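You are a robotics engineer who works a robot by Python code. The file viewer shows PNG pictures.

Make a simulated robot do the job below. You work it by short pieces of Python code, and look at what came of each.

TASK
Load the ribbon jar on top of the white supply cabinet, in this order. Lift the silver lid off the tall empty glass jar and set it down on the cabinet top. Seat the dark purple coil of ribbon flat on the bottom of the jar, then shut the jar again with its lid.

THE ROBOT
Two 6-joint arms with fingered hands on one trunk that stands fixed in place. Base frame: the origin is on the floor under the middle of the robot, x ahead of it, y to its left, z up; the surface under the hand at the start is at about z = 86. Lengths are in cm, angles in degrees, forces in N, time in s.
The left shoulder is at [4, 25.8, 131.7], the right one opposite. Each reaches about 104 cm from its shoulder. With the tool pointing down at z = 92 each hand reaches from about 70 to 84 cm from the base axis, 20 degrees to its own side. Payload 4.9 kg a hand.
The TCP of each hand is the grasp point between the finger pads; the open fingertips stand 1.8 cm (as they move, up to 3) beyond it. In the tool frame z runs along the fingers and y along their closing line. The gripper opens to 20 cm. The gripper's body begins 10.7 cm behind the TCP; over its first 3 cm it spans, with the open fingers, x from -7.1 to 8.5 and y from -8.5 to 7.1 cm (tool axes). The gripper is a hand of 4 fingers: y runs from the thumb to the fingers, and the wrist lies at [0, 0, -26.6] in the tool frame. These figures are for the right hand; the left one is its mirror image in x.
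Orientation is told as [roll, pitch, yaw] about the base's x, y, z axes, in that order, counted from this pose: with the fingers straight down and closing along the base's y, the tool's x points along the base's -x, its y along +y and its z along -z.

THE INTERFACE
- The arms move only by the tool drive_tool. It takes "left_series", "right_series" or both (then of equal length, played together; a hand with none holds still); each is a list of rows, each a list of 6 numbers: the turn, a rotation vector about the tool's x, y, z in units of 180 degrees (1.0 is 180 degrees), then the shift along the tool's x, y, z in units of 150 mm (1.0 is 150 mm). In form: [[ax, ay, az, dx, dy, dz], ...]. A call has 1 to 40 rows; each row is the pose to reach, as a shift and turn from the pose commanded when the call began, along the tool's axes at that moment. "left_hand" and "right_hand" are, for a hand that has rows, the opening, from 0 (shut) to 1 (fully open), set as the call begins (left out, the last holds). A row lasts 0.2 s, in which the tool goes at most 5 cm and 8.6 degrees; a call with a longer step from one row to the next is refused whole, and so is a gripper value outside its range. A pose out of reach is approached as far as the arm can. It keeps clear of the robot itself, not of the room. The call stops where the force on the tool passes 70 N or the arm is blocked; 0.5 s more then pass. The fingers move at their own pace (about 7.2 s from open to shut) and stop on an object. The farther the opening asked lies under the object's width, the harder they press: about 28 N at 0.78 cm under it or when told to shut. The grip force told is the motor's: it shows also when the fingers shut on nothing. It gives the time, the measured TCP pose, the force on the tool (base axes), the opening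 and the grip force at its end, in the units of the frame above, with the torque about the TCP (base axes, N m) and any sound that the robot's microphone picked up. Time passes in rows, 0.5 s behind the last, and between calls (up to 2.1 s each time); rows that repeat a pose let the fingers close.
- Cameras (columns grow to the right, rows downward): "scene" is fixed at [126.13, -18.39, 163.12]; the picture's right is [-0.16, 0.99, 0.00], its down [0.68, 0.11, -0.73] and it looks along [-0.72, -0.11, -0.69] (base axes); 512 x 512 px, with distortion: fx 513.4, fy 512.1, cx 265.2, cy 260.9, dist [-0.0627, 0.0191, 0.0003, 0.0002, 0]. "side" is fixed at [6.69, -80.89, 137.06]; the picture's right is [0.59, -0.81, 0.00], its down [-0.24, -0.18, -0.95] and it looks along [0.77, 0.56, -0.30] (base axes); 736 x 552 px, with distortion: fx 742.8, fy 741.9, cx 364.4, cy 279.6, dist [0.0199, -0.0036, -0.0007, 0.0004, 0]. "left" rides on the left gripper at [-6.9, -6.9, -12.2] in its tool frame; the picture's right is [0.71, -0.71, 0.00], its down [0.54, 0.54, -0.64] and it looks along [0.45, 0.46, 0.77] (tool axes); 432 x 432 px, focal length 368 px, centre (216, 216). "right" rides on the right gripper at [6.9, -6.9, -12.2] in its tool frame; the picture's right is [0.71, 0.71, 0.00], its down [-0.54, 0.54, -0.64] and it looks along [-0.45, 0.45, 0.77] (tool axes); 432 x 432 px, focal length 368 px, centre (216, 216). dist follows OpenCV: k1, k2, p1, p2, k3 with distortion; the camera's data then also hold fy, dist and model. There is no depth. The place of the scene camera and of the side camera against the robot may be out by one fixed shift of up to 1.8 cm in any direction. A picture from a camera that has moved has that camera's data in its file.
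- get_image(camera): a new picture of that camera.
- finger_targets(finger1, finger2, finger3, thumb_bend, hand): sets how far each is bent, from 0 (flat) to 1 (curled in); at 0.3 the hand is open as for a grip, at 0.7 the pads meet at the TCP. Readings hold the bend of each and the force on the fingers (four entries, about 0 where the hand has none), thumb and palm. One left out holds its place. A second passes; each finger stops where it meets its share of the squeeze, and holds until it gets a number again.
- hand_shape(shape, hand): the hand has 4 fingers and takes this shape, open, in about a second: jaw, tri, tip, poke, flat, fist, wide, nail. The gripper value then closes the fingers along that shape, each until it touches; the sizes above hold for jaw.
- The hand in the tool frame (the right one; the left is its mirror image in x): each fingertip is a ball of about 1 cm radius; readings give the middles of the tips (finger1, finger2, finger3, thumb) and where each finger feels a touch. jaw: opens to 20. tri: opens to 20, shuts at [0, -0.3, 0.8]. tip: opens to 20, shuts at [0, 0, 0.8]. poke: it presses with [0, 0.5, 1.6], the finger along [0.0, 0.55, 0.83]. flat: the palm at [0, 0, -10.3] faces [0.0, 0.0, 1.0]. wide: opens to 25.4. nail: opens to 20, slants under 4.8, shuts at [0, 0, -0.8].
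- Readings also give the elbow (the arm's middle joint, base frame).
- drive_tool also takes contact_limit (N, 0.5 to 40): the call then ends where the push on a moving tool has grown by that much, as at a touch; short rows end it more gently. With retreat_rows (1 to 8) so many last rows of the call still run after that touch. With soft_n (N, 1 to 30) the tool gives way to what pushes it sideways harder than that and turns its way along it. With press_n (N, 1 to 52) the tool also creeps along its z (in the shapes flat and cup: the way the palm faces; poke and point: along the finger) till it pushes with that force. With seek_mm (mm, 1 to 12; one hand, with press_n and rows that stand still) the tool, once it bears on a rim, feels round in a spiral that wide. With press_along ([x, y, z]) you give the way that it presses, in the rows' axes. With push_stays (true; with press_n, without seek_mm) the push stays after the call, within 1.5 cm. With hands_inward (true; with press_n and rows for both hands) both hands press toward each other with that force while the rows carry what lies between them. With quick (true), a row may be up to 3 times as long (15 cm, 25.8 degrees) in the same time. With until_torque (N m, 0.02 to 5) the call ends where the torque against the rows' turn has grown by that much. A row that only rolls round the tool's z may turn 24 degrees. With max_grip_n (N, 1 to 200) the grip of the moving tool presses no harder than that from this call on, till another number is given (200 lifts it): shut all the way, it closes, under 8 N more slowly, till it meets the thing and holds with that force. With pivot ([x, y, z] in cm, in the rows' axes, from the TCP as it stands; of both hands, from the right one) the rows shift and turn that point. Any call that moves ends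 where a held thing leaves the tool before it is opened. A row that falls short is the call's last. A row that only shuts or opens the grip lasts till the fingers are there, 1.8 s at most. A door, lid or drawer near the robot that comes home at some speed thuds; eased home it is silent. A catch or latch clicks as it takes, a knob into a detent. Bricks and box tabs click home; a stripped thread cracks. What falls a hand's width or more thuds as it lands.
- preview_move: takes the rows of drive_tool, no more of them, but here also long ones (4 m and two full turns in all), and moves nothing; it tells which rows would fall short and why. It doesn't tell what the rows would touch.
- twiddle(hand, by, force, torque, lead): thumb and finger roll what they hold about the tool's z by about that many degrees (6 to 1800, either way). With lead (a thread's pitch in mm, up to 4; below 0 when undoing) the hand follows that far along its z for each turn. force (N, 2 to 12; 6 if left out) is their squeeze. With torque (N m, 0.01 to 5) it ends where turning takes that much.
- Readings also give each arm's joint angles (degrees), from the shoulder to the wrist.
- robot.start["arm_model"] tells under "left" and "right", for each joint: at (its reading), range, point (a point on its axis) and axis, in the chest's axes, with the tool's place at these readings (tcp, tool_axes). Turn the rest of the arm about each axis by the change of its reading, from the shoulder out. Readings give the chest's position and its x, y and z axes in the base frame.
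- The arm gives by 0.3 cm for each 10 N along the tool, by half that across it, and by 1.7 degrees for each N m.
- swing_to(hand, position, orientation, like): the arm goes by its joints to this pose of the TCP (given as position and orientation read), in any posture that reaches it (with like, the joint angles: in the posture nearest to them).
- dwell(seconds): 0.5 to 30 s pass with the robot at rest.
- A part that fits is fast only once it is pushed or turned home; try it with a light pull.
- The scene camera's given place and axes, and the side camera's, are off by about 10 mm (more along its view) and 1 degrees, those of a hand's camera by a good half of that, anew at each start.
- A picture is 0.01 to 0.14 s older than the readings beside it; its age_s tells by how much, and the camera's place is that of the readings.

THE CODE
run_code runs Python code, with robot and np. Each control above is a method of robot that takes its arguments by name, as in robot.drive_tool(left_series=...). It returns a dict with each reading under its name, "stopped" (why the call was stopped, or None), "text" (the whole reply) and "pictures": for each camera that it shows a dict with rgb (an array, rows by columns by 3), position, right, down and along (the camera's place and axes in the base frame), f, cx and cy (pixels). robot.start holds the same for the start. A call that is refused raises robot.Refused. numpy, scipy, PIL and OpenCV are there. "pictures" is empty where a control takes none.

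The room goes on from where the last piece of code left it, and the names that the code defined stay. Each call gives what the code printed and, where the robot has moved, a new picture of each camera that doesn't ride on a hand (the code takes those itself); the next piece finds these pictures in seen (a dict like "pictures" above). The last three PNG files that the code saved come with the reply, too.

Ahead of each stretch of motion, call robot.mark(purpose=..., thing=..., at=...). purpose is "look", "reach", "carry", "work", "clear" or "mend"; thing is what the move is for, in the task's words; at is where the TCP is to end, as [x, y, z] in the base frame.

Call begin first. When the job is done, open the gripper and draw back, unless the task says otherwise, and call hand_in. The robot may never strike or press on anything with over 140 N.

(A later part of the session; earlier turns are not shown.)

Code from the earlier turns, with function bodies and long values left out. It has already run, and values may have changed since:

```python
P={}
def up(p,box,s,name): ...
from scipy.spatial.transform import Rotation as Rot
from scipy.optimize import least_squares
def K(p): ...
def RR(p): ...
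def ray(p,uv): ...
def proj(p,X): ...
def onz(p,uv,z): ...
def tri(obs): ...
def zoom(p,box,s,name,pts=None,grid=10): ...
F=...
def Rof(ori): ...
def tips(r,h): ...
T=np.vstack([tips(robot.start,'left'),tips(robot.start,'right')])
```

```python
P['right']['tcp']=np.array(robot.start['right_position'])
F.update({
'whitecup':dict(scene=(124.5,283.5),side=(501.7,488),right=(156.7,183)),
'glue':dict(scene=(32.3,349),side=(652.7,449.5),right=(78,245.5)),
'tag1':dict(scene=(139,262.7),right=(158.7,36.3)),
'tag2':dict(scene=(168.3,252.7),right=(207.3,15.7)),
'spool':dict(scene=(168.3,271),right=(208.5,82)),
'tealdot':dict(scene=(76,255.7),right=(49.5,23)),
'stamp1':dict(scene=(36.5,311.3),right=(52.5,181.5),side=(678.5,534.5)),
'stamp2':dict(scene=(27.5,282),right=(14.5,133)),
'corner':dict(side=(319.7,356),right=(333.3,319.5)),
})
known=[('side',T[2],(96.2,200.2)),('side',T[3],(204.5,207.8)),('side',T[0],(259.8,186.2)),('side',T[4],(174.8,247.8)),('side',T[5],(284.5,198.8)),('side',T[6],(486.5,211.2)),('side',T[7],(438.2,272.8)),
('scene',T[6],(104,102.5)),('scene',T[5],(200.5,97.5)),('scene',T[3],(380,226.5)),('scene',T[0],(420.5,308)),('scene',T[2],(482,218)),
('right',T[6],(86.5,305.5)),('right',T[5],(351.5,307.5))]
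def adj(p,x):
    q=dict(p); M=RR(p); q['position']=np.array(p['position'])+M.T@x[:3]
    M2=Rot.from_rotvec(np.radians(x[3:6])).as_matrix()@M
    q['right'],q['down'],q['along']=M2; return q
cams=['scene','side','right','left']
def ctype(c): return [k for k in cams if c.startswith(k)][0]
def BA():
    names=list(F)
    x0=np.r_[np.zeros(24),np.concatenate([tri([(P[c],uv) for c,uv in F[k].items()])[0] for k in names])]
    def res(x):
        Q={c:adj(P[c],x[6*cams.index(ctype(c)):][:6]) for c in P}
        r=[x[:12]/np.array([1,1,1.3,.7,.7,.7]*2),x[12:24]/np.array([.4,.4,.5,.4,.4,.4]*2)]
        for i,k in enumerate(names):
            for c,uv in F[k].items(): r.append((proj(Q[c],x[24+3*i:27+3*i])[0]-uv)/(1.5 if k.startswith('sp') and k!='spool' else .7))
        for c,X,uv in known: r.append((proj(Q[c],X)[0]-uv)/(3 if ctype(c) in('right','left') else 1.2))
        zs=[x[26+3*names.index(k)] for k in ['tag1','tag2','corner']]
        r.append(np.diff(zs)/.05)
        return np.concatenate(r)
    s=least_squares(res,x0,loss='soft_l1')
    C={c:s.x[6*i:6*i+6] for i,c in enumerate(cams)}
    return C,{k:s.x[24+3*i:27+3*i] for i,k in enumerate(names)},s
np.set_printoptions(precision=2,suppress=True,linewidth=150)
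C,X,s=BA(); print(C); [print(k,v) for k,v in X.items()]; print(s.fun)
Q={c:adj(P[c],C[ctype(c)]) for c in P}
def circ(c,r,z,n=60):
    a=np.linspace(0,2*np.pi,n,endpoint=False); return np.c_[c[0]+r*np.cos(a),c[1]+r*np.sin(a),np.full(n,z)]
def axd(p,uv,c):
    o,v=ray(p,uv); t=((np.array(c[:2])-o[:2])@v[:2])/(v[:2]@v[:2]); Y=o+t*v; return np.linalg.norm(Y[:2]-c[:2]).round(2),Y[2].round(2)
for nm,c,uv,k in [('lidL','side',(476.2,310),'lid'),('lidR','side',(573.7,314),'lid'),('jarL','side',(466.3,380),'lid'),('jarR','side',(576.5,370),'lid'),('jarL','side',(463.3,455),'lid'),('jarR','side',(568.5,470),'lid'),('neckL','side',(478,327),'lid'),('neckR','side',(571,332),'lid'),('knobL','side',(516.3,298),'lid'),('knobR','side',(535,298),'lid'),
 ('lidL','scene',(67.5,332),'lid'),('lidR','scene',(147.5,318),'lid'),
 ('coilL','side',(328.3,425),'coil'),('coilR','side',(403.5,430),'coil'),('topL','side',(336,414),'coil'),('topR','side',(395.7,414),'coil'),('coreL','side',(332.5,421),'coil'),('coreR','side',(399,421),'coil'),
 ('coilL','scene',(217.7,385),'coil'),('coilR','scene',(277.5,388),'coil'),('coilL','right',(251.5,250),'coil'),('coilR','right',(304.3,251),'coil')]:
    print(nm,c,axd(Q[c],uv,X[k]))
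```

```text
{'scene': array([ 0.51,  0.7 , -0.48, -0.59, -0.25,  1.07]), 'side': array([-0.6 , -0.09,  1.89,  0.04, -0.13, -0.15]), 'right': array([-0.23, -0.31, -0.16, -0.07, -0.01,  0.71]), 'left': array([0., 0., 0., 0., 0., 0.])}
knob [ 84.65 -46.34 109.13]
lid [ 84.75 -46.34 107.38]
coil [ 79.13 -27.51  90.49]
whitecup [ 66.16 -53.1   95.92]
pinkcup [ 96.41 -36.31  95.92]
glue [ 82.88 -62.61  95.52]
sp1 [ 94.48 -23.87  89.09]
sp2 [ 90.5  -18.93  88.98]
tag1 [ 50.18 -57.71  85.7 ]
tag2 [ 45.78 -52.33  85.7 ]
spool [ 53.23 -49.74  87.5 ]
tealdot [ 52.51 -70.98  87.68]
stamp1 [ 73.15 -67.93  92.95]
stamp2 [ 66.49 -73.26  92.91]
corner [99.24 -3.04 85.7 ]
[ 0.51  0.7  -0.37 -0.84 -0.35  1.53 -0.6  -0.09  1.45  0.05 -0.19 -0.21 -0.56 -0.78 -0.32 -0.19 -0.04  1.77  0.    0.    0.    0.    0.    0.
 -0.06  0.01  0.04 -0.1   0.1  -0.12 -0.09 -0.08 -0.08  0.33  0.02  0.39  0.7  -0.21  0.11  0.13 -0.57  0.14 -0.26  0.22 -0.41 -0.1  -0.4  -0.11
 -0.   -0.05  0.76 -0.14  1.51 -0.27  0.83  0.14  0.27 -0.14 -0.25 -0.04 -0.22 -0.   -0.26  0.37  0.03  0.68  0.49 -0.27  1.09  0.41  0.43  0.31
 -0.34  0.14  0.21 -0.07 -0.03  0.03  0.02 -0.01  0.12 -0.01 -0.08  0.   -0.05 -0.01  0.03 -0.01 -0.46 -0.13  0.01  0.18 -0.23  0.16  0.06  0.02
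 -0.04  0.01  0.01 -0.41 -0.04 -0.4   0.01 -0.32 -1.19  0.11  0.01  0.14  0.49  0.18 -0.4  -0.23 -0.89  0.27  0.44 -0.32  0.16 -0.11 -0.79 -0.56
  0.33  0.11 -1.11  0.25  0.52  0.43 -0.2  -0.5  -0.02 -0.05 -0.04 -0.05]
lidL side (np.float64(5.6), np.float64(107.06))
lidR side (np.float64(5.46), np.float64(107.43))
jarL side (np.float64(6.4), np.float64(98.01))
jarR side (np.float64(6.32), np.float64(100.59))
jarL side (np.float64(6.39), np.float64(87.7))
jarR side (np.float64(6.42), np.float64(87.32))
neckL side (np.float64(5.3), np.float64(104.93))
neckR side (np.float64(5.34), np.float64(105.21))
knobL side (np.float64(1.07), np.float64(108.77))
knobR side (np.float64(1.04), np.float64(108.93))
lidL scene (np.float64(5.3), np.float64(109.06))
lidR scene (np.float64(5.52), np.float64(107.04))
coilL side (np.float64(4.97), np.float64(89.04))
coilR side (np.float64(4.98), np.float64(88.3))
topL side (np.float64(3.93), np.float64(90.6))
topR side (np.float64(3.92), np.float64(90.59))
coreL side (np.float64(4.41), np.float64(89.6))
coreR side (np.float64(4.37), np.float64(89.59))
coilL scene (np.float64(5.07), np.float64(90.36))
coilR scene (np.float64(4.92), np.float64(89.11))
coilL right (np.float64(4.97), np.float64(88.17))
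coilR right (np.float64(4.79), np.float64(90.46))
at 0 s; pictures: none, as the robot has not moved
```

```python
ZT=85.7
print('edge',[onz(Q['scene'],uv,ZT) for uv in [(149,190),(199,265),(253.5,345),(324.5,448)]])
print('back',[onz(Q['side'],uv,ZT) for uv in [(604,349.5),(735,488)]])
print('spray',onz(Q['side'],(555,368),ZT))
AM=robot.start['arm_model']['right']
cmdp=np.array(AM['tcp'])+[0,0,131.7]; cmdR=Rof([0,0,-27.03])
def row(p,R,p0=None,R0=None):
    p0=cmdp if p0 is None else p0; R0=cmdR if R0 is None else R0
    return [float(v) for v in np.r_[Rot.from_matrix(R0.T@R).as_rotvec()/np.pi,R0.T@(np.array(p)-p0)/15]]
def fk(q):
    R=np.eye(3);t=np.zeros(3)
    for i in range(7):
        a=np.array(AM['axis'][i]); 
        if not a.any(): continue
        a=a/np.linalg.norm(a); pt=np.array(AM['point'][i]); Ri=Rot.from_rotvec(a*np.radians(q[i]-AM['at'][i])).as_matrix()
        t=t+R@(pt-Ri@pt); R=R@Ri
    return R@np.array(AM['tcp'])+t+[0,0,131.7],R@np.array(AM['tool_axes']).T
def ik(p,R,q0):
    idx=[0,1,3,4,5,6]; rg=np.array(AM['range'])[idx]
    def f(x):
        q=np.zeros(7);q[idx]=x;a,b=fk(q);return np.r_[a-p,30*Rot.from_matrix(b.T@R).as_rotvec()]
    s=least_squares(f,np.array(q0)[idx],bounds=(rg[:,0],rg[:,1]));q=np.zeros(7);q[idx]=s.x;return q,np.linalg.norm(s.fun).round(2)
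for th in [10,14,17,20,24]:
    for p in [(84.5,-46.3,109.3),(84.5,-46.3,114),(79,-27.5,90),(66,-39,89.5)]:
        R=Rof([0,-th,-14]); print(th,p,*ik(np.array(p),R,AM['at']), robot.preview_move(right_series=[row(p,R)])['text'][:200])
```

```text
edge [array([ 23.19, -64.72,  85.7 ]), array([ 48.41, -44.49,  85.7 ]), array([ 67.85, -28.71,  85.7 ]), array([ 86.23, -13.72,  85.7 ])]
back [array([130.74, -41.83,  85.7 ]), array([ 97.4 , -69.14,  85.7 ])]
spray [118.15 -37.98  85.7 ]
10 (84.5, -46.3, 109.3) [-47.44 147.     0.    70.2  -18.21  45.14  66.4 ] 14.34 right hand would fall short: row 1 (row 1: joint 2 at its end (1 is at the shoulder); short by 27.9 cm and 10.0 degrees; no clear posture reaches the last pose from here; it does with the tool turned 
10 (84.5, -46.3, 114) [-43.74 147.     0.    70.01 -21.23  48.9   67.22] 14.52 right hand would fall short: row 1 (row 1: joint 2 at its end (1 is at the shoulder); short by 27.4 cm and 11.0 degrees; no clear posture reaches the last pose from here; it does with the tool turned 
10 (79, -27.5, 90) [-51.65 147.     0.   101.09 -96.79  -6.31 172.  ] 21.95 right hand would fall short: row 1 (row 1: joint 2 at its end (1 is at the shoulder); short by 38.6 cm and 11.0 degrees; another posture of the arm reaches the last pose)
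right fingertips at the last 
10 (66, -39, 89.5) [-51.89 147.     0.    96.84 -34.3   18.73  97.13] 7.94 right hand would fall short: row 1 (row 1: joint 2 at its end (1 is at the shoulder); short by 18.3 cm and 6.0 degrees; another posture of the arm reaches the last pose)
right fingertips at the last p
14 (84.5, -46.3, 109.3) [-46.64 147.     0.    72.35 -17.68  40.12  67.94] 13.43 right hand would fall short: row 1 (row 1: joint 2 at its end (1 is at the shoulder); short by 27.3 cm and 12.0 degrees; another posture of the arm reaches the last pose)
right fingertips at the last 
14 (84.5, -46.3, 114) [-42.85 147.     0.    72.22 -20.92  43.9   69.  ] 13.59 right hand would fall short: row 1 (row 1: joint 2 at its end (1 is at the shoulder); short by 26.8 cm and 13.0 degrees; another posture of the arm reaches the last pose)
right fingertips at the last 
14 (79, -27.5, 90) [-51.72 147.     0.   100.39 -96.98  -6.94 172.  ] 21.14 right hand would fall short: row 1 (row 1: joint 2 at its end (1 is at the shoulder); short by 38.1 cm and 13.0 degrees; another posture of the arm reaches the last pose)
right fingertips at the last 
14 (66, -39, 89.5) [-51.6  147.     0.    98.99 -43.76  13.57 108.69] 7.33 right hand would fall short: row 1 (row 1: joint 2 at its end (1 is at the shoulder); short by 17.3 cm and 7.0 degrees; another posture of the arm reaches the last pose)
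right fingertips at the last p
17 (84.5, -46.3, 109.3) [-46.1  147.     0.    73.95 -17.33  36.31  69.17] 12.77 right hand would fall short: row 1 (row 1: joint 2 at its end (1 is at the shoulder); short by 26.7 cm and 13.0 degrees; another posture of the arm reaches the last pose)
right fingertips at the last 
17 (84.5, -46.3, 114) [-42.25 147.     0.    73.86 -20.77  40.12  70.43] 12.91 right hand would fall short: row 1 (row 1: joint 2 at its end (1 is at the shoulder); short by 26.4 cm and 13.0 degrees; another posture of the arm reaches the last pose)
right fingertips at the last 
17 (79, -27.5, 90) [-51.79 147.     0.    99.86 -97.09  -7.42 172.  ] 20.62 right hand would fall short: row 1 (row 1: joint 2 at its end (1 is at the shoulder); short by 37.8 cm and 14.0 degrees; another posture of the arm reaches the last pose)
right fingertips at the last 
17 (66, -39, 89.5) [-51.49 147.     0.   100.55 -57.7   10.14 123.97] 6.91 right hand would fall short: row 1 (row 1: joint 2 at its end (1 is at the shoulder); short by 16.1 cm and 8.0 degrees; another posture of the arm reaches the last pose)
right fingertips at the last p
20 (84.5, -46.3, 109.3) [-45.63 147.     0.    75.53 -17.02  32.45  70.44] 12.12 right hand would fall short: row 1 (row 1: joint 2 at its end (1 is at the shoulder); short by 26.2 cm and 14.0 degrees; another posture of the arm reaches the last pose)
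right fingertips at the last 
20 (84.5, -46.3, 114) [-41.71 147.     0.    75.47 -20.73  36.29  71.97] 12.24 right hand would fall short: row 1 (row 1: joint 2 at its end (1 is at the shoulder); short by 25.7 cm and 14.0 degrees; another posture of the arm reaches the last pose)
right fingertips at the last 
20 (79, -27.5, 90) [-51.87 147.     0.    99.31 -97.17  -7.93 172.  ] 20.19 right hand would fall short: row 1 (row 1: joint 2 at its end (1 is at the shoulder); short by 37.5 cm and 16.0 degrees; another posture of the arm reaches the last pose)
right fingertips at the last 
20 (66, -39, 89.5) [-51.48 147.     0.   102.09 -83.45   7.83 150.49] 6.52 right hand would fall short: row 1 (row 1: joint 2 at its end (1 is at the shoulder); short by 15.7 cm and 8.0 degrees; another posture of the arm reaches the last pose)
right fingertips at the last p
24 (84.5, -46.3, 109.3) [-45.09 147.     0.    77.59 -16.71  27.23  72.28] 11.3 right hand would fall short: row 1 (row 1: joint 2 at its end (1 is at the shoulder); short by 25.5 cm and 16.0 degrees; another posture of the arm reaches the last pose)
right fingertips at the last 
24 (84.5, -46.3, 114) [-41.08 147.     0.    77.6  -20.87  31.13  74.24] 11.39 right hand would fall short: row 1 (row 1: joint 2 at its end (1 is at the shoulder); short by 25.2 cm and 16.0 degrees; another posture of the arm reaches the last pose)
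right fingertips at the last 
24 (79, -27.5, 90) [-52.03 147.     0.    99.92 -75.78  -8.88 150.22] 19.72 right hand would fall short: row 1 (row 1: joint 2 at its end (1 is at the shoulder); short by 36.9 cm and 18.0 degrees; another posture of the arm reaches the last pose)
right fingertips at the last 
24 (66, -39, 89.5) [ -51.48  147.      0.    102.69 -105.25    7.3   172.  ] 6.13 right hand would fall short: row 1 (row 1: joint 2 at its end (1 is at the shoulder); short by 14.7 cm and 9.0 degrees; another posture of the arm reaches the last pose)
right fingertips at the last p
at 0 s; pictures: scene, side
```

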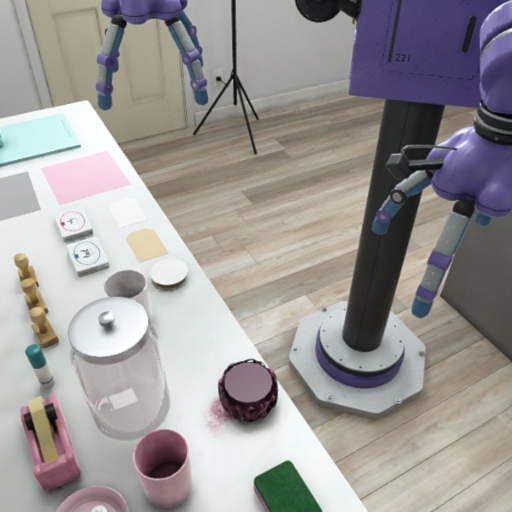

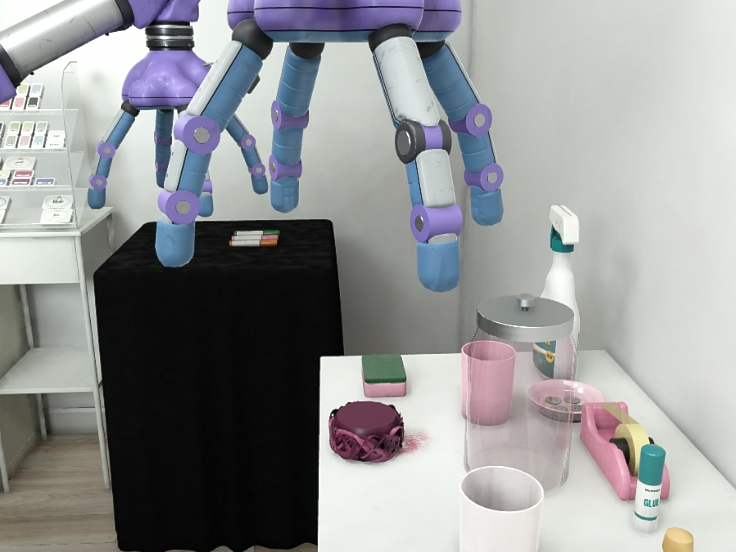

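```python
rng=np.random.default_rng(0); RG=np.array(AM['range'])
def allik(p,R,n=40):
    S=[]
    for i in range(n):
        q,e=ik(np.array(p),R,RG[:,0]+rng.random(7)*(RG[:,1]-RG[:,0]))
        if e<.05 and not any(np.abs(q-s).max()<2 for s in S): S.append(q)
    return sorted(S,key=lambda q:q[0])
for th in [14,18]:
    for p in [(84.5,-46.3,109.3),(84.5,-46.3,114),(79,-27.5,90),(79,-27.5,113),(66,-39,89.5),(70,-40,112)]:
        print(th,p); 
        for q in allik(p,Rof([0,-th,-14]),25): print('   ',q.round(0))
print(robot.preview_move(right_series=[row((84.5,-46.3,114),Rof([0,-16,-14]))])['text'])
```

```text
14 (84.5, -46.3, 109.3)
    [  79.   15.    0.   25.   38. -110.  -54.]
    [ 79.  15.   0.  25. 147. 110.  55.]
14 (84.5, -46.3, 114)
    [  85.   14.    0.   20.   38. -112.  -54.]
    [ 85.  14.   0.  20. 145. 112.  53.]
14 (79, -27.5, 90)
    [  47.    0.    0.   58.   33. -112.  -40.]
    [ 47.   0.   0.  58. 140. 112.  67.]
14 (79, -27.5, 113)
    [  63.    0.    0.   63.   57. -148.  -18.]
    [ 63.   0.   0.  63. 116. 148.  42.]
14 (66, -39, 89.5)
    [  26.   17.    0.   90.   59. -128.  -32.]
    [ 26.  17.   0.  90. 148. 128.  57.]
14 (70, -40, 112)
18 (84.5, -46.3, 109.3)
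    [  72.   15.    0.   39.   42. -114.  -51.]
    [ 72.  15.   0.  39. 147. 114.  54.]
18 (84.5, -46.3, 114)
    [  76.   15.    0.   37.   43. -118.  -50.]
    [ 76.  15.   0.  37. 144. 118.  51.]
18 (79, -27.5, 90)
    [  43.   -0.    0.   64.   30. -109.  -42.]
    [ 43.  -0.   0.  64. 141. 109.  69.]
18 (79, -27.5, 113)
    [  60.   -0.    0.   69.   53. -145.  -21.]
    [ 60.  -0.   0.  69. 118. 145.  44.]
18 (66, -39, 89.5)
    [  23.   17.    0.   93.   55. -122.  -34.]
    [ 23.  17.   0.  93. 151. 122.  61.]
18 (70, -40, 112)
right hand would fall short: row 1 (row 1: joint 2 at its end (1 is at the shoulder); short by 26.5 cm and 12.0 degrees; another posture of the arm reaches the last pose)
right fingertips at the last pose, as now bent (base frame): [[74.6, -43.8, 110.2], [87.4, -35.8, 113.2], [94.9, -48.9, 116.2], [82.1, -57.0, 113.2]]
at 0 s; pictures: scene, side
```

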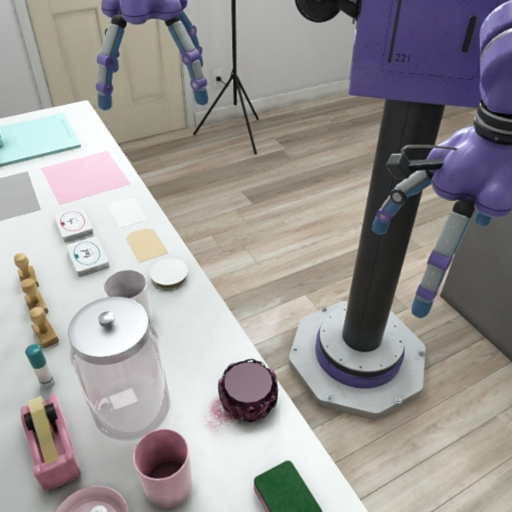

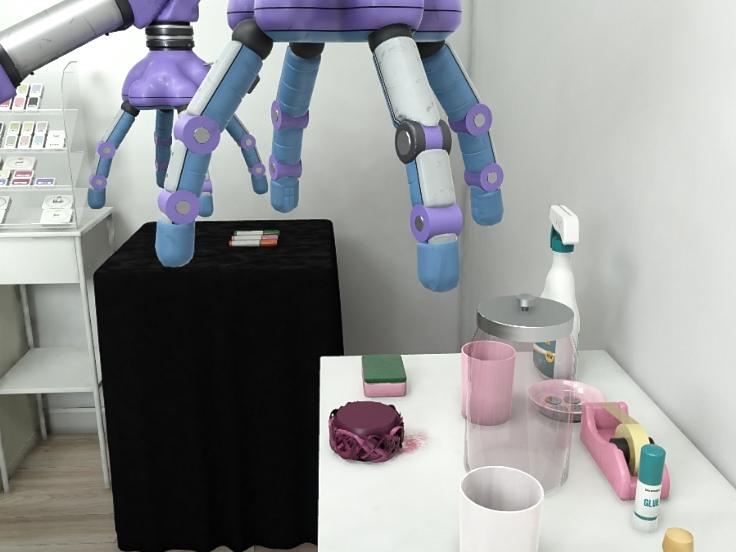

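```python
q0=np.array(AM['at'])
for p,th in [((81,-45.5,120),16),((83,-46,118),16)]:
  R=Rof([0,-th,-14])
  for g in [[80,14,0,30,43,-118,-50],[80,14,0,30,144,118,51]]:
    q1,e=ik(np.array(p),R,g); print(q1,e)
    for s_ in np.linspace(0,1,11):
        a,b=fk(q0+(q1-q0)*s_); d=np.array(p)-cmdp; t=np.clip((a-cmdp)@d/(d@d),0,1)
        print('  ',a.round(0),b[:,2],np.linalg.norm(a-cmdp-t*d).round(1))
for th in [16]:
  for z in [113,108,103,98,93,89]:
    print(z,[(x,int(q[4]),int(q[5]),float(e)) for x in [80,77,74,71,68,65] for q,e in [ik(np.array([x,-39,z]),Rof([0,-th,-14]),[60,14,0,60,140,130,51])]])
```

```text
[  76.48   15.47    0.     46.36   55.52 -136.78  -37.24] 0.0
   [ 45. -51. 126.] [ 0.  0. -1.] 0.0
   [ 55. -50. 132.] [ 0.46  0.29 -0.84] 7.7
   [ 63. -52. 144.] [ 0.81  0.44 -0.39] 20.6
   [ 66. -60. 156.] [0.93 0.33 0.14] 34.7
   [ 66. -72. 162.] [ 0.87 -0.03  0.5 ] 45.6
   [ 65. -85. 159.] [ 0.72 -0.45  0.52] 51.1
   [ 68. -92. 149.] [ 0.62 -0.75  0.23] 50.6
   [ 73. -90. 135.] [ 0.59 -0.78 -0.21] 44.1
   [ 78. -78. 124.] [ 0.55 -0.57 -0.61] 31.9
   [ 81. -62. 119.] [ 0.45 -0.27 -0.85] 16.0
   [ 81. -46. 120.] [ 0.27 -0.07 -0.96] 0.0
[ 76.48  15.47   0.    46.36 132.28 136.79  39.51] 0.0
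   [ 45. -51. 126.] [ 0.  0. -1.] 0.0
   [ 45. -42. 133.] [ 0.06  0.56 -0.82] 10.5
   [ 43. -39. 145.] [ 0.04  0.93 -0.36] 22.1
   [ 38. -43. 158.] [-0.13  0.97  0.21] 33.0
   [ 32. -54. 166.] [-0.41  0.66  0.63] 41.4
   [ 29. -70. 165.] [-0.67  0.13  0.73] 45.9
   [ 31. -83. 155.] [-0.77 -0.42  0.49] 45.8
   [ 40. -90. 141.] [-0.63 -0.78  0.02] 41.5
   [ 55. -85. 128.] [-0.3  -0.82 -0.48] 35.0
   [ 71. -69. 120.] [ 0.05 -0.54 -0.84] 21.7
   [ 81. -45. 120.] [ 0.27 -0.07 -0.96] 0.0
[  79.46   15.04    0.     37.32   47.47 -126.19  -44.86] 0.0
   [ 45. -51. 126.] [ 0.  0. -1.] 0.0
   [ 55. -50. 133.] [ 0.46  0.28 -0.84] 8.5
   [ 63. -53. 144.] [ 0.81  0.42 -0.4 ] 21.6
   [ 66. -62. 156.] [0.94 0.31 0.12] 35.7
   [ 66. -75. 162.] [ 0.87 -0.03  0.49] 46.7
   [ 65. -88. 159.] [ 0.72 -0.45  0.53] 52.6
   [ 67. -95. 148.] [ 0.61 -0.75  0.25] 52.7
   [ 73. -93. 134.] [ 0.57 -0.8  -0.18] 46.7
   [ 79. -81. 123.] [ 0.55 -0.61 -0.58] 34.4
   [ 83. -64. 118.] [ 0.45 -0.3  -0.84] 17.6
   [ 83. -46. 118.] [ 0.27 -0.07 -0.96] 0.0
[ 79.46  15.04   0.    37.33 138.29 126.2   45.95] 0.0
   [ 45. -51. 126.] [ 0.  0. -1.] 0.0
   [ 45. -43. 133.] [ 0.09  0.57 -0.82] 10.6
   [ 44. -40. 146.] [ 0.1   0.94 -0.34] 22.5
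   [ 40. -45. 159.] [-0.06  0.97  0.25] 33.8
   [ 33. -57. 167.] [-0.34  0.65  0.68] 42.7
   [ 29. -73. 166.] [-0.62  0.11  0.78] 47.5
   [ 32. -87. 155.] [-0.73 -0.44  0.52] 47.8
   [ 42. -92. 140.] [-0.61 -0.79  0.04] 43.8
   [ 57. -87. 126.] [-0.29 -0.83 -0.48] 37.2
   [ 73. -70. 118.] [ 0.05 -0.54 -0.84] 22.8
   [ 83. -46. 118.] [ 0.27 -0.07 -0.96] 0.0
113 [(80, 130, 139, 0.0), (77, 124, 149, 0.0), (74, 116, 160, 0.0), (71, 116, 163, 1.49), (68, 121, 163, 3.06), (65, 130, 163, 4.09)]
108 [(80, 135, 132, 0.0), (77, 131, 140, 0.0), (74, 126, 149, 0.0), (71, 121, 158, 0.0), (68, 119, 163, 0.67), (65, 125, 163, 1.78)]
103 [(80, 140, 125, 0.0), (77, 137, 132, 0.0), (74, 134, 139, 0.0), (71, 132, 145, 0.0), (68, 129, 152, 0.0), (65, 127, 158, 0.0)]
98 [(80, 145, 118, 0.0), (77, 143, 124, 0.0), (74, 141, 130, 0.0), (71, 139, 135, 0.0), (68, 138, 140, 0.0), (65, 138, 144, 0.0)]
93 [(80, 149, 110, 0.0), (77, 147, 116, 0.0), (74, 146, 121, 0.0), (71, 145, 125, 0.0), (68, 145, 129, 0.0), (65, 145, 132, 0.0)]
89 [(80, 152, 103, 0.0), (77, 150, 109, 0.0), (74, 149, 114, 0.0), (71, 149, 118, 0.0), (68, 149, 122, 0.0), (65, 149, 124, 0.0)]
at 0 s; pictures: none, as the robot has not moved
```

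```python
from scipy.optimize import minimize
AX=[np.array(a)/(np.linalg.norm(a) or 1) for a in AM['axis']]; PT=np.array(AM['point'])
def fkv(Qs,upto=7):
    n=len(Qs);R=np.tile(np.eye(3),(n,1,1));t=np.zeros((n,3))
    for i in range(upto):
        if i==2: continue
        Ri=Rot.from_rotvec(np.radians(Qs[:,i]-AM['at'][i])[:,None]*AX[i]).as_matrix()
        t=t+np.einsum('nij,nj->ni',R,PT[i]-Ri@PT[i]);R=R@Ri
    if upto<7: return R@PT[upto]+t+[0,0,131.7]
    return R@np.array(AM['tcp'])+t+[0,0,131.7],R@np.array(AM['tool_axes']).T
pg=np.array([83.5,-46.1,114]);Rg=Rof([0,-16,-14]); idx=[0,1,3,4,5,6]
def ev(x,v=False):
    q=np.zeros(7);q[idx]=x
    a,b=fkv(q0+np.linspace(0,1,21)[:,None]*(q-q0))
    d=a[-1]-a[0];t=np.clip((a-a[0])@d/(d@d),0,1);dev=np.linalg.norm(a-a[0]-t[:,None]*d,axis=1).max()
    L=np.linalg.norm(np.diff(a,axis=0),axis=1).sum()+np.linalg.norm(pg-a[-1])
    A=Rot.from_matrix(b[:-1].transpose(0,2,1)@b[1:]).magnitude().sum()+Rot.from_matrix(b[-1].T@Rg).magnitude()
    sink=min(a[0,2],a[-1,2])-a[:,2].min()
    if v: print(q.round(0),'end',a[-1],Rot.from_matrix(b[-1]@np.diag([-1,1,-1])).as_euler('xyz',degrees=True),'L',round(L),'A',round(np.degrees(A)),'dev',dev.round(1),'sink',sink.round(1)); return a,b
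    return L+15*A+10*max(0,dev-17)+10*max(0,sink-3.5)+10*max(0,123-a[:,2].min())
sols=[]
for nm,bd in [('A',[(-60,160),(0,60),(20,135),(-60,150),(-150,-25),(-160,160)]),('B',[(-60,160),(0,60),(20,135),(60,160),(25,150),(-160,160)])]:
    bd=np.array(bd,float);o=[]
    for i in range(6):
        r=minimize(ev,bd[:,0]+rng.random(6)*(bd[:,1]-bd[:,0]),bounds=bd,method='Nelder-Mead',options=dict(maxfev=1500));o.append((r.fun,r.x))
    o.sort(key=lambda t:t[0])
    for f,x in o[:3]: print(nm,round(f)); ev(x,True); sols.append(x)
```

```text
A 123
[ 16.  34.   0.  94. -60. -25.  54.] end [ 77.13 -55.7  123.09] [ 119.71  -41.69 -131.24] L 57 A 252 dev 8.1 sink 0.1
A 124
[  3.  60.   0. 112.   1. -25.  -0.] end [ 72.55 -48.48 123.  ] [ 103.48  -70.49 -103.58] L 63 A 233 dev 14.6 sink 0.0
A 124
[  3.  60.   0. 112.   3. -26.   2.] end [ 72.36 -48.03 123.  ] [ 100.38  -67.63 -100.59] L 63 A 232 dev 14.7 sink 0.0
B 171
[ -9.  60.   0. 116.  60.  25. 155.] end [ 64.64 -37.29 126.34] [-116.78    9.5   105.07] L 77 A 358 dev 17.0 sink 3.3
B 181
[  16.    0.    0.   99.   60.   25. -106.] end [ 75.73 -34.78 124.96] [ 124.07  -18.62 -125.63] L 84 A 369 dev 17.0 sink 0.9
B 183
[ 15.   1.   0. 103.  61.  25.  87.] end [ 73.29 -35.25 127.62] [-125.18    6.6    61.45] L 85 A 372 dev 17.0 sink 2.6
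at 0 s; pictures: none, as the robot has not moved
```

```python
bd=np.array([(-60,160),(0,45),(20,135),(-60,150),(-150,-45),(-160,160)],float)
for st in [[18,35,98,0,-45,10],[10,45,105,-10,-50,10]]:
    r=minimize(ev,st,bounds=bd,method='Nelder-Mead',options=dict(maxfev=2500)); print(r.fun); a,b=ev(r.x,True)
    print(np.c_[a,b[:,:,2]][::2])
    q=np.zeros(7);q[idx]=r.x; qs=q.copy(); ps=a[-1]; Rs=b[-1]
    rv=Rot.from_matrix(Rs.T@Rg).as_rotvec()
    for s_ in np.linspace(0,1,11):
        q,e=ik(ps+(pg-ps)*s_,Rs@Rot.from_rotvec(rv*s_).as_matrix(),q); print('   ',q.round(0),e,fkv(q[None],3)[0].round(0))
```

```text
134.82538430785786
[  8.  45.   0. 116.   0. -45.   4.] end [ 71.98 -48.16 123.  ] [  98.57  -61.05 -111.18] L 69 A 252 dev 16.1 sink 0.0
[[ 44.71 -50.93 126.41   0.     0.    -1.  ]
 [ 49.48 -46.61 123.61   0.17   0.22  -0.96]
 [ 54.1  -41.78 123.     0.34   0.43  -0.84]
 [ 58.36 -37.57 124.51   0.49   0.6   -0.63]
 [ 62.11 -34.98 127.49   0.62   0.68  -0.38]
 [ 65.29 -34.54 130.9    0.74   0.67  -0.12]
 [ 67.89 -36.25 133.55   0.83   0.55   0.11]
 [ 69.91 -39.51 134.4    0.9    0.36   0.25]
 [ 71.31 -43.32 132.86   0.95   0.14   0.29]
 [ 72.03 -46.53 128.89   0.97  -0.07   0.23]
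 [ 71.98 -48.16 123.     0.97  -0.24   0.07]]
    [  8.  45.   0. 116.   0. -45.   4.] 0.0 [ 11. -52. 106.]
    [ 12.  45.   0. 115.  17. -52.  -8.] 0.0 [ 12. -52. 107.]
    [ 17.  44.   0. 113.  31. -60. -18.] 0.0 [ 15. -52. 107.]
    [ 23.  41.   0. 109.  41. -71. -26.] 0.0 [ 18. -50. 107.]
    [ 30.  36.   0. 105.  48. -83. -30.] 0.0 [ 22. -48. 107.]
    [ 36.  32.   0.  99.  53. -95. -33.] 0.0 [ 25. -46. 108.]
    [  43.   28.    0.   91.   56. -106.  -35.] 0.0 [ 29. -43. 110.]
    [  50.   24.    0.   82.   57. -114.  -37.] 0.0 [ 32. -41. 112.]
    [  57.   21.    0.   71.   56. -121.  -38.] 0.0 [ 35. -39. 116.]
    [  65.   18.    0.   58.   53. -124.  -41.] 0.0 [ 38. -37. 120.]
    [  76.   15.    0.   37.   45. -121.  -47.] 0.0 [ 40. -36. 126.]
134.60580515468885
[  7.  45.   0. 118.   5. -45.   1.] end [ 71.73 -46.   123.  ] [  95.7   -60.29 -105.54] L 69 A 251 dev 15.8 sink 0.0
[[ 44.71 -50.93 126.41   0.     0.    -1.  ]
 [ 49.36 -46.29 123.57   0.17   0.22  -0.96]
 [ 53.84 -41.16 123.02   0.33   0.44  -0.83]
 [ 57.95 -36.71 124.64   0.48   0.62  -0.63]
 [ 61.59 -33.96 127.76   0.61   0.7   -0.37]
 [ 64.7  -33.46 131.26   0.72   0.69  -0.1 ]
 [ 67.3  -35.12 133.91   0.81   0.57   0.12]
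 [ 69.37 -38.29 134.69   0.89   0.38   0.25]
 [ 70.86 -41.91 133.01   0.94   0.16   0.29]
 [ 71.69 -44.8  128.92   0.98  -0.04   0.21]
 [ 71.73 -46.   123.     0.98  -0.18   0.05]]
    [  7.  45.   0. 118.   5. -45.   1.] 0.0 [ 11. -52. 106.]
    [ 12.  45.   0. 116.  21. -52. -10.] 0.0 [ 13. -52. 107.]
    [ 17.  43.   0. 114.  34. -61. -19.] 0.0 [ 15. -51. 107.]
    [ 23.  40.   0. 110.  44. -73. -26.] 0.0 [ 18. -50. 107.]
    [ 30.  36.   0. 105.  51. -85. -30.] 0.0 [ 22. -48. 107.]
    [ 37.  32.   0.  99.  55. -96. -33.] 0.0 [ 26. -45. 108.]
    [  44.   28.    0.   91.   58. -107.  -35.] 0.0 [ 29. -43. 110.]
    [  50.   24.    0.   82.   58. -115.  -36.] 0.0 [ 32. -41. 112.]
    [  57.   21.    0.   71.   57. -122.  -38.] 0.0 [ 35. -39. 116.]
    [  65.   18.    0.   58.   53. -125.  -41.] 0.0 [ 38. -37. 120.]
    [  76.   15.    0.   37.   45. -121.  -47.] 0.0 [ 40. -36. 126.]
at 0 s; pictures: none, as the robot has not moved
```

```python
p=[74,-46,126];o=[0,-38,-14]
q,e=ik(np.array(p),Rof(o),[50,24,0,82,57,-114,-37]);print(q,e)
def show(r):
    print({k[6:] if k.startswith('right_') else k:r[k] for k in r if k.startswith('right_') or k in('t','stopped')})
    ex=[l for l in r['text'].split('\n') if not l.startswith(('left_','right_','chest','t:'))]
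    if ex: print(ex)
robot.mark(purpose='reach',thing='silver lid',at=[84.5,-46.3,109.4])
try:
    r=robot.swing_to(hand='right',position=p,orientation=o,like=[float(v) for v in q]); show(r)
    cmdp=np.array(p,float);cmdR=Rof(o)
except robot.Refused as ex: print('refused',ex)
```

```text
[  55.63   24.21    0.     91.5    70.43 -141.54  -26.2 ] 0.0
refused it found no way there; nothing moved
at 0 s; pictures: scene, side
```

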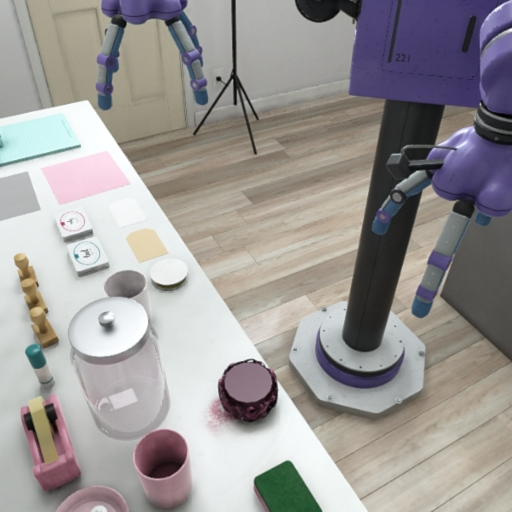

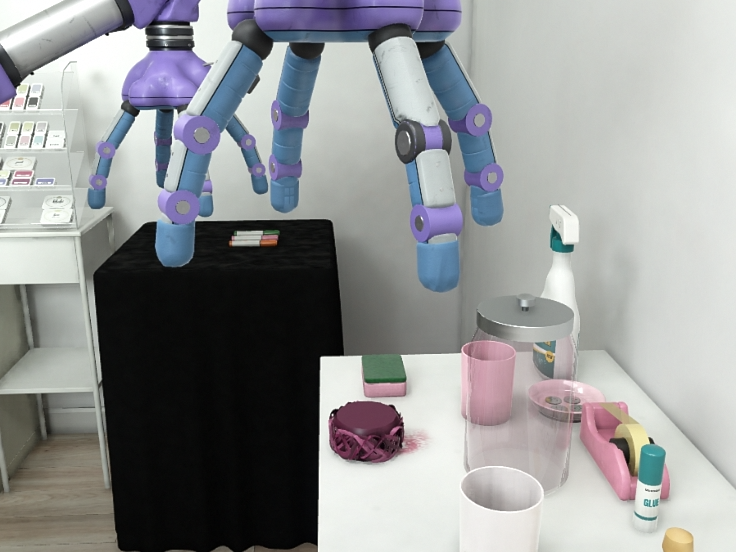

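```python
def oof(R): return [float(v) for v in Rot.from_matrix(R@np.diag([-1,1,-1])).as_euler('xyz',degrees=True)]
q=np.array([8,45,0,116,0,-45,4.]); p,R=fk(q); R=Rot.from_matrix(R).as_matrix(); ev(q[idx],True)
try:
    r=robot.swing_to(hand='right',position=[float(v) for v in p],orientation=oof(R),like=[float(v) for v in q]); show(r)
    cmdp=p;cmdR=R
except robot.Refused as ex: print('refused',ex)
```

```text
[  8.  45.   0. 116.   0. -45.   4.] end [ 72.06 -48.24 123.42] [  99.21  -60.86 -111.81] L 69 A 253 dev 16.1 sink 0.3
{'stopped': None, 't': 6.3, 'position': [72.07, -48.19, 123.4], 'orientation': [98.9, -60.7, -111.5], 'force': [-0.9, 0.5, -0.2], 'torque': [0.02, 0.0, 0.02], 'opening': 19.97, 'grasp_force': 0.1, 'shape': 'jaw', 'bend': [0.3, 0.3, 0.3, 0.3], 'finger forces': [0.0, 0.0, 0.0, 0.1, 0.1, 0.0], 'fingertips': [[10.89, -0.01, 0.81], [0.0, 10.94, 0.8], [-10.93, 0.03, 0.82], [-0.03, -11.05, 0.83]], 'joint angles': [-35.4, 135.0, 0.0, 116.0, 4.8, -78.2, 112.9], 'elbow': [21.88, -52.17, 151.36]}
at 6 s; pictures: scene, side
```

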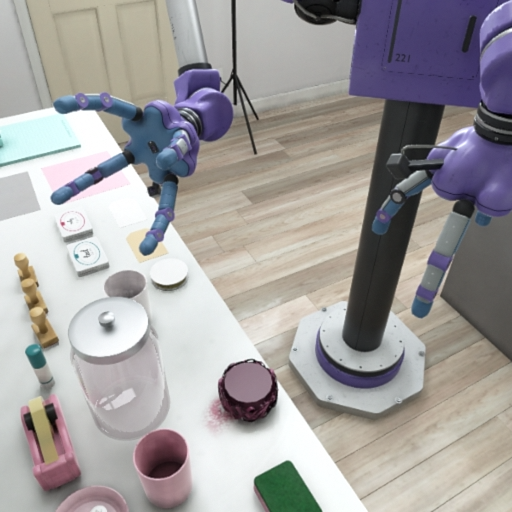

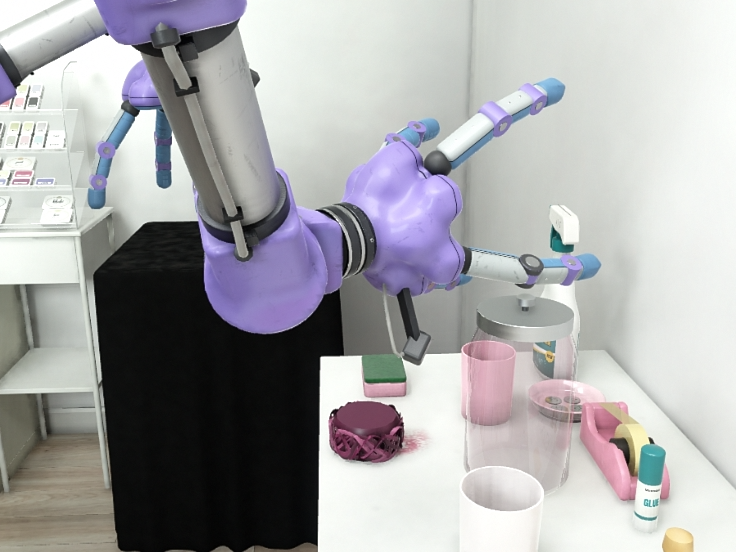

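```python
r1=r; P['scene1']=seen['scene'];P['side1']=seen['side']
q0=np.array(r['right_joint angles'])
for p,th in [((83,-46,118),16),((81,-46,121),20),((78,-46,122),28),((74,-46,126),38),((80,-46,123),45),((78,-46,123),60),((82,-42,122),30)]:
    q,e=ik(np.array(p),Rof([0,-th,-14]),[50,24,0,82,57,-114,-37]); print(p,th,e)
    a,b=ev(q[idx],True)
    if th in(16,45): print(np.c_[a,b[:,:,2],fkv(q0+np.linspace(0,1,21)[:,None]*(q-q0),3),fkv(q0+np.linspace(0,1,21)[:,None]*(q-q0),5)][::2])
```

```text
(83, -46, 118) 16 0.0
[  79.   15.    0.   37.   47. -126.  -45.] end [ 83. -46. 118.] [ -0. -16. -14.] L 158 A 230 dev 58.5 sink 9.3
[[ 72.07 -48.25 123.42   0.97  -0.24   0.08  21.95 -52.2  151.31  46.34 -41.94 121.41]
 [ 70.05 -62.73 136.97   0.8   -0.5    0.31  15.23 -57.11 148.95  48.69 -49.33 128.6 ]
 [ 62.93 -76.74 144.74   0.54  -0.74   0.4   10.07 -60.65 144.06  48.59 -57.04 134.16]
 [ 54.21 -88.52 145.4    0.26  -0.91   0.31   7.37 -62.67 137.49  47.26 -64.26 137.09]
 [ 47.43 -96.56 139.66   0.04  -0.99   0.09   7.57 -63.08 130.39  46.27 -70.13 137.23]
 [ 45.2  -99.78 129.94  -0.07  -0.98  -0.2   10.65 -61.86 123.98  47.04 -73.81 135.27]
 [ 48.46 -97.67 119.56  -0.07  -0.87  -0.49  16.08 -59.07 119.39  50.38 -74.62 132.63]
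 [ 56.36 -90.36 111.73   0.    -0.69  -0.73  22.91 -54.82 117.42  56.24 -72.09 131.02]
 [ 66.65 -78.51 108.66   0.11  -0.47  -0.88  29.98 -49.31 118.42  63.63 -66.03 131.92]
 [ 76.42 -63.25 111.05   0.21  -0.25  -0.94  36.04 -42.77 122.27  70.83 -56.58 136.15]
 [ 83.   -46.   118.     0.27  -0.07  -0.96  40.03 -35.49 128.33  75.9  -44.23 143.54]]
(81, -46, 121) 20 0.0
[  73.   16.    0.   53.   56. -136.  -37.] end [ 81. -46. 121.] [ -0. -20. -14.] L 145 A 223 dev 53.0 sink 8.9
(78, -46, 122) 28 0.0
[  63.   19.    0.   74.   64. -140.  -31.] end [ 78. -46. 122.] [ -0. -28. -14.] L 124 A 207 dev 45.2 sink 7.2
(74, -46, 126) 38 0.0
[  56.   24.    0.   91.   70. -142.  -26.] end [ 74. -46. 126.] [ -0. -38. -14.] L 108 A 194 dev 38.3 sink 4.2
(80, -46, 123) 45 0.0
[  53.   21.    0.   86.   51. -117.  -43.] end [ 80. -46. 123.] [ -0. -45. -14.] L 104 A 184 dev 37.8 sink 5.6
[[ 72.07 -48.25 123.42   0.97  -0.24   0.08  21.95 -52.2  151.31  46.34 -41.94 121.41]
 [ 69.97 -58.46 131.18   0.87  -0.45   0.21  16.17 -56.88 148.72  46.96 -46.42 125.56]
 [ 65.93 -67.76 135.46   0.72  -0.65   0.26  11.42 -60.35 144.17  46.87 -50.54 128.64]
 [ 61.51 -75.31 136.06   0.56  -0.8    0.21   8.32 -62.46 138.16  46.6  -54.02 130.56]
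 [ 58.17 -80.41 133.5    0.43  -0.9    0.08   7.27 -63.13 131.38  46.65 -56.56 131.44]
 [ 57.01 -82.54 128.89   0.36  -0.93  -0.1    8.41 -62.33 124.63  47.46 -57.9  131.64]
 [ 58.55 -81.38 123.67   0.35  -0.89  -0.3   11.59 -60.1  118.67  49.25 -57.83 131.71]
 [ 62.63 -76.87 119.4    0.4   -0.78  -0.48  16.39 -56.53 114.2   52.   -56.19 132.25]
 [ 68.45 -69.18 117.4    0.49  -0.61  -0.62  22.2  -51.75 111.72  55.41 -52.89 133.85]
 [ 74.74 -58.7  118.53   0.6   -0.4   -0.69  28.25 -45.95 111.46  58.91 -47.95 136.96]
 [ 80.   -46.   123.     0.69  -0.17  -0.71  33.76 -39.36 113.42  61.77 -41.45 141.79]]
(78, -46, 123) 60 0.0
[ 39.  27.   0. 101.  43. -98. -46.] end [ 78. -46. 123.] [ -0. -60. -14.] L 81 A 158 dev 28.8 sink 4.2
(82, -42, 122) 30 0.0
[  66.   14.    0.   68.   52. -131.  -37.] end [ 82. -42. 122.] [  0. -30. -14.] L 132 A 209 dev 46.2 sink 8.5
at 6 s; pictures: none, as the robot has not moved
```

```python
bd=np.array([(-60,160),(0,31),(20,135),(-60,150),(-150,-30),(-160,160)],float)
def ev2(x,w):
    q=np.zeros(7);q[idx]=x; s_=np.linspace(0,1,21)[:,None]
    a,b=fkv(q0+s_*(q-q0))
    dev=np.linalg.norm(a-a[0]-s_*(a[-1]-a[0]),axis=1).max()
    L=np.linalg.norm(np.diff(a,axis=0),axis=1).sum()+w*np.linalg.norm(pg-a[-1])
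    A=Rot.from_matrix(b[:-1].transpose(0,2,1)@b[1:]).magnitude().sum()+w*Rot.from_matrix(b[-1].T@Rg).magnitude()
    return L+15*A+10*max(0,dev-16)+10*max(0,121.5-a[:,2].min())
cand=[]
for w in [1,1.5,2]:
    r=min([minimize(ev2,st,args=(w,),bounds=bd,method='Nelder-Mead',options=dict(maxfev=2000)) for st in ([30,30,105,30,-80,-40],[20,30,105,0,-60,10])],key=lambda r:r.fun); a,b=ev(r.x,True); cand.append(r.x)
    q=np.zeros(7);q[idx]=r.x; ps=a[-1]; Rs=b[-1]; QQ=q0+np.linspace(0,1,21)[:,None]*(q-q0)
    print(np.c_[a,b[:,:,2],fkv(QQ,3),fkv(QQ,5)][::4])
    rv=Rot.from_matrix(Rs.T@Rg).as_rotvec()
    for s_ in np.linspace(0,1,6):
        q,e=ik(ps+(pg-ps)*s_,Rs@Rot.from_rotvec(rv*s_).as_matrix(),q); print('   ',q.round(0),e)
```

```text
[ 11.  31.   0. 126.  -0. -72.  -8.] end [ 66.99 -46.36 125.14] [  90.17  -69.58 -117.21] L 49 A 109 dev 13.3 sink 1.9
[[ 72.07 -48.25 123.42   0.97  -0.24   0.08  21.95 -52.2  151.31  46.34 -41.94 121.41]
 [ 67.94 -56.1  124.59   0.91  -0.4    0.1   13.66 -59.85 144.    43.74 -45.42 122.06]
 [ 64.89 -59.37 123.35   0.86  -0.5    0.07   7.77 -63.06 132.87  42.02 -45.97 121.5 ]
 [ 63.97 -58.25 121.76   0.84  -0.54   0.03   5.8  -61.42 120.21  41.65 -43.86 121.08]
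 [ 65.05 -53.53 121.89   0.85  -0.52  -0.01   8.02 -55.13 108.74  42.36 -39.69 122.03]
 [ 66.99 -46.36 125.14   0.89  -0.45   0.    13.42 -45.03 100.95  43.32 -34.28 125.12]]
    [ 11.  31.   0. 126.  -0. -72.  -8.] 0.0
    [ 20.  32.   0. 121.  23. -85. -17.] 0.0
    [  31.   29.    0.  110.   40. -100.  -25.] 0.0
    [  43.   24.    0.   95.   50. -115.  -30.] 0.0
    [  57.   19.    0.   74.   54. -125.  -36.] 0.0
    [  76.   15.    0.   37.   45. -121.  -47.] 0.0
[  7.  31.   0. 108. -53. -30.  24.] end [ 72.08 -47.75 122.64] [ 135.51  -58.91 -148.94] L 40 A 119 dev 11.9 sink 1.1
[[ 72.07 -48.25 123.42   0.97  -0.24   0.08  21.95 -52.2  151.31  46.34 -41.94 121.41]
 [ 70.09 -55.22 124.89   0.95  -0.29   0.11  13.86 -59.85 143.85  44.83 -47.53 121.87]
 [ 68.38 -58.93 124.25   0.94  -0.31   0.16   7.81 -63.06 132.75  43.52 -50.59 119.99]
 [ 68.01 -58.94 122.6    0.92  -0.32   0.22   5.26 -61.42 120.14  43.5  -50.47 116.78]
 [ 69.37 -55.13 121.5    0.91  -0.31   0.29   6.58 -55.13 108.53  45.29 -46.92 113.84]
 [ 72.08 -47.75 122.64   0.88  -0.29   0.37  10.98 -45.03 100.31  48.57 -40.18 112.86]]
    [  7.  31.   0. 108. -53. -30.  24.] 0.0
    [ 11.  37.   0. 112.   1. -43. -17.] 0.0
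    [ 23.  35.   0. 108.  32. -68. -34.] 0.0
    [ 38.  28.   0.  96.  48. -96. -39.] 0.0
    [  54.   21.    0.   76.   54. -117.  -40.] 0.0
    [  76.   15.    0.   37.   45. -121.  -47.] 0.0
[  9.  31.   0. 107. -47. -30.  17.] end [ 73.42 -48.66 122.73] [ 134.96  -61.3  -149.63] L 42 A 117 dev 13.1 sink 1.2
[[ 72.07 -48.25 123.42   0.97  -0.24   0.08  21.95 -52.2  151.31  46.34 -41.94 121.41]
 [ 70.14 -55.88 125.23   0.95  -0.31   0.11  13.76 -59.85 143.92  45.02 -47.74 122.24]
 [ 68.5  -60.11 124.61   0.93  -0.34   0.15   7.79 -63.06 132.81  43.85 -51.04 120.6 ]
 [ 68.35 -60.38 122.77   0.92  -0.35   0.2    5.53 -61.42 120.16  44.01 -51.12 117.5 ]
 [ 70.16 -56.48 121.5    0.91  -0.33   0.26   7.32 -55.13 108.62  46.08 -47.64 114.59]
 [ 73.42 -48.66 122.73   0.89  -0.3    0.34  12.23 -45.01 100.61  49.7  -40.76 113.71]]
    [  9.  31.   0. 107. -47. -30.  17.] 0.0
    [ 14.  36.   0. 110.   4. -45. -21.] 0.0
    [ 25.  34.   0. 106.  33. -70. -36.] 0.0
    [ 39.  27.   0.  95.  47. -96. -40.] 0.0
    [  55.   21.    0.   74.   53. -117.  -41.] 0.0
    [  76.   15.    0.   37.   45. -121.  -47.] 0.0
at 6 s; pictures: none, as the robot has not moved
```

```python
for qq in ([20,26,0,112,-5,-68,-10],[16,26,0,116,-10,-64,-5],[12,26,0,120,-12,-64,0]):
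    q=np.array(qq,float); a,b=ev(q[idx],True)
    s_=np.linspace(0,1,21)[:,None]; dev=np.linalg.norm(a-a[0]-s_*(a[-1]-a[0]),axis=1).max()
    p=a[-1];R=Rot.from_matrix(b[-1]).as_matrix()
    print(dev,a[:,2].min(),a[:,0].max(),[v.round(0) for v in allik(p,R,30)])
    if dev>18.5 or a[:,2].min()<120.5: continue
    try:
        r=robot.swing_to(hand='right',position=[float(v) for v in p],orientation=oof(R),like=[float(v) for v in q]); show(r)
        cmdp=p;cmdR=R; break
    except robot.Refused as ex: print('refused',ex)
```

```text
[ 20.  26.   0. 112.  -5. -68. -10.] end [ 73.18 -51.15 123.51] [  85.01  -68.4  -117.63] L 54 A 120 dev 16.9 sink 1.8
17.91006723428979 121.62195646316704 73.17523281940312 [array([ 20.,  26.,   0., 112., 138.,  68., 133.]), array([ 20.,  26.,   0., 112.,  -5., -68., -10.])]
refused it found no way there; nothing moved
[ 16.  26.   0. 116. -10. -64.  -5.] end [ 71.37 -49.39 124.35] [  96.15  -64.8  -126.32] L 50 A 114 dev 15.0 sink 1.6
15.667179683922491 121.81059823925881 72.07277326646229 [array([ 16.,  26.,   0., 116., 135.,  64., 140.]), array([ 16.,  26.,   0., 116., -10., -64.,  -5.])]
refused it found no way there; nothing moved
[ 12.  26.   0. 120. -12. -64.   0.] end [ 69.21 -48.04 123.74] [  97.54  -61.38 -126.83] L 48 A 111 dev 13.7 sink 2.5
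14.105056378887049 120.9342410671637 72.07277326646229 [array([ 12.,  26.,   0., 120., 133.,  64., 145.]), array([ 12.,  26.,   0., 120., -12., -64.,   0.])]
refused it found no way there; nothing moved
at 6 s; pictures: scene, side
```

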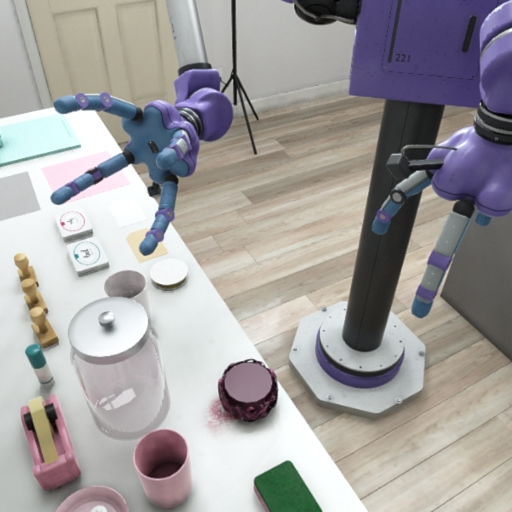

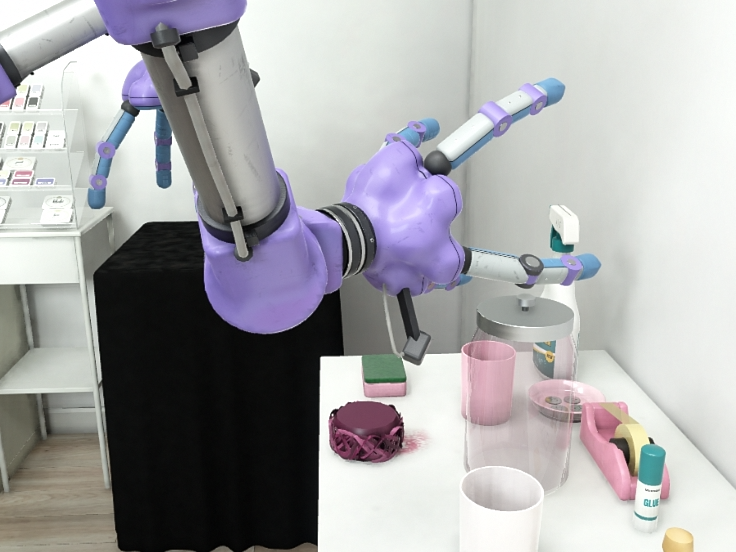

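```python
qa=np.array(AM['at']); qb=np.array(r1['right_joint angles'])
q0=qa; a,b=ev(qb[idx],True); print(a[::2]); q0=qb
print(cmdp)
for qq in ([16,26,0,116,-10,-64,-5],[8,45,0,116,0,-45,4],[-15,90,0,116,0,-70,60],[-20,100,0,116,0,-70,70],[-10,75,0,116,0,-70,45]):
    p,R=fk(np.array(qq,float)); R=Rot.from_matrix(R).as_matrix()
    print(qq,p,robot.preview_move(right_series=[row(p,R)])['text'])
QQ=q0+np.linspace(0,1,21)[1:,None]*(np.array([16,26,0,116,-10,-64,-5.])-q0)
a,b=fkv(QQ)
rr=robot.preview_move(right_series=[row(p,Rot.from_matrix(R).as_matrix()) for p,R in zip(a,b)]); print(rr['text'], rr.keys())
print([onz(Q['scene'],uv,0) for uv in [(195,133),(254,152),(258,118)]])
```

```text
[-35. 135.   0. 116.   5. -78. 113.] end [ 72.07 -48.25 123.42] [  98.9   -60.71 -111.55] L 58 A 195 dev 10.6 sink 2.9
[[ 44.71 -50.93 126.41]
 [ 49.9  -48.45 123.78]
 [ 54.97 -45.34 121.88]
 [ 59.77 -42.23 120.82]
 [ 64.15 -39.75 120.56]
 [ 67.99 -38.4  120.91]
 [ 71.09 -38.44 121.56]
 [ 73.21 -39.84 122.25]
 [ 74.13 -42.31 122.79]
 [ 73.73 -45.33 123.16]
 [ 72.07 -48.25 123.42]]
[ 72.06 -48.24 123.42]
[16, 26, 0, 116, -10, -64, -5] [ 71.37 -49.39 124.35] right hand would fall short: row 1 (row 1: joint 2 at its end (1 is at the shoulder); short by 0.4 cm and 6.0 degrees; another posture of the arm reaches the last pose)
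right fingertips at the last pose, as now bent (base frame): [[74.8, -46.1, 114.5], [76.9, -41.2, 129.0], [69.3, -53.5, 134.2], [67.1, -58.5, 119.7]]
[8, 45, 0, 116, 0, -45, 4] [ 72.06 -48.24 123.42] every row is in reach
right fingertips at the last pose, as now bent (base frame): [[74.8, -43.5, 114.0], [74.7, -39.1, 128.7], [70.9, -53.4, 133.0], [70.9, -57.9, 118.2]]
[-15, 90, 0, 116, 0, -70, 60] [ 65.9  -62.16 122.95] every row is in reach
right fingertips at the last pose, as now bent (base frame): [[69.3, -59.3, 113.0], [71.5, -53.8, 127.2], [63.9, -65.9, 133.0], [61.6, -71.4, 118.8]]
[-20, 100, 0, 116, 0, -70, 70] [ 67.02 -60.3  123.42] every row is in reach
right fingertips at the last pose, as now bent (base frame): [[70.2, -57.3, 113.4], [72.1, -51.5, 127.5], [65.3, -64.0, 133.6], [63.4, -69.9, 119.4]]
[-10, 75, 0, 116, 0, -70, 45] [ 64.74 -62.88 118.86] every row is in reach
right fingertips at the last pose, as now bent (base frame): [[67.8, -59.9, 108.8], [71.1, -55.0, 123.1], [63.0, -66.8, 128.9], [59.7, -71.7, 114.6]]
every row is in reach
right fingertips at the last pose, as now bent (base frame): [[74.8, -46.1, 114.5], [76.9, -41.2, 129.0], [69.3, -53.5, 134.2], [67.1, -58.5, 119.7]] dict_keys(['stopped', 'text', 'every row is in reach', 'right fingertips at the last pose, as now bent (base frame)', 'pictures'])
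[array([-158.04, -109.08,    0.  ]), array([-142.16,  -67.62,    0.  ]), array([-186.08,  -73.09,    0.  ])]
at 6 s; pictures: scene, side
```

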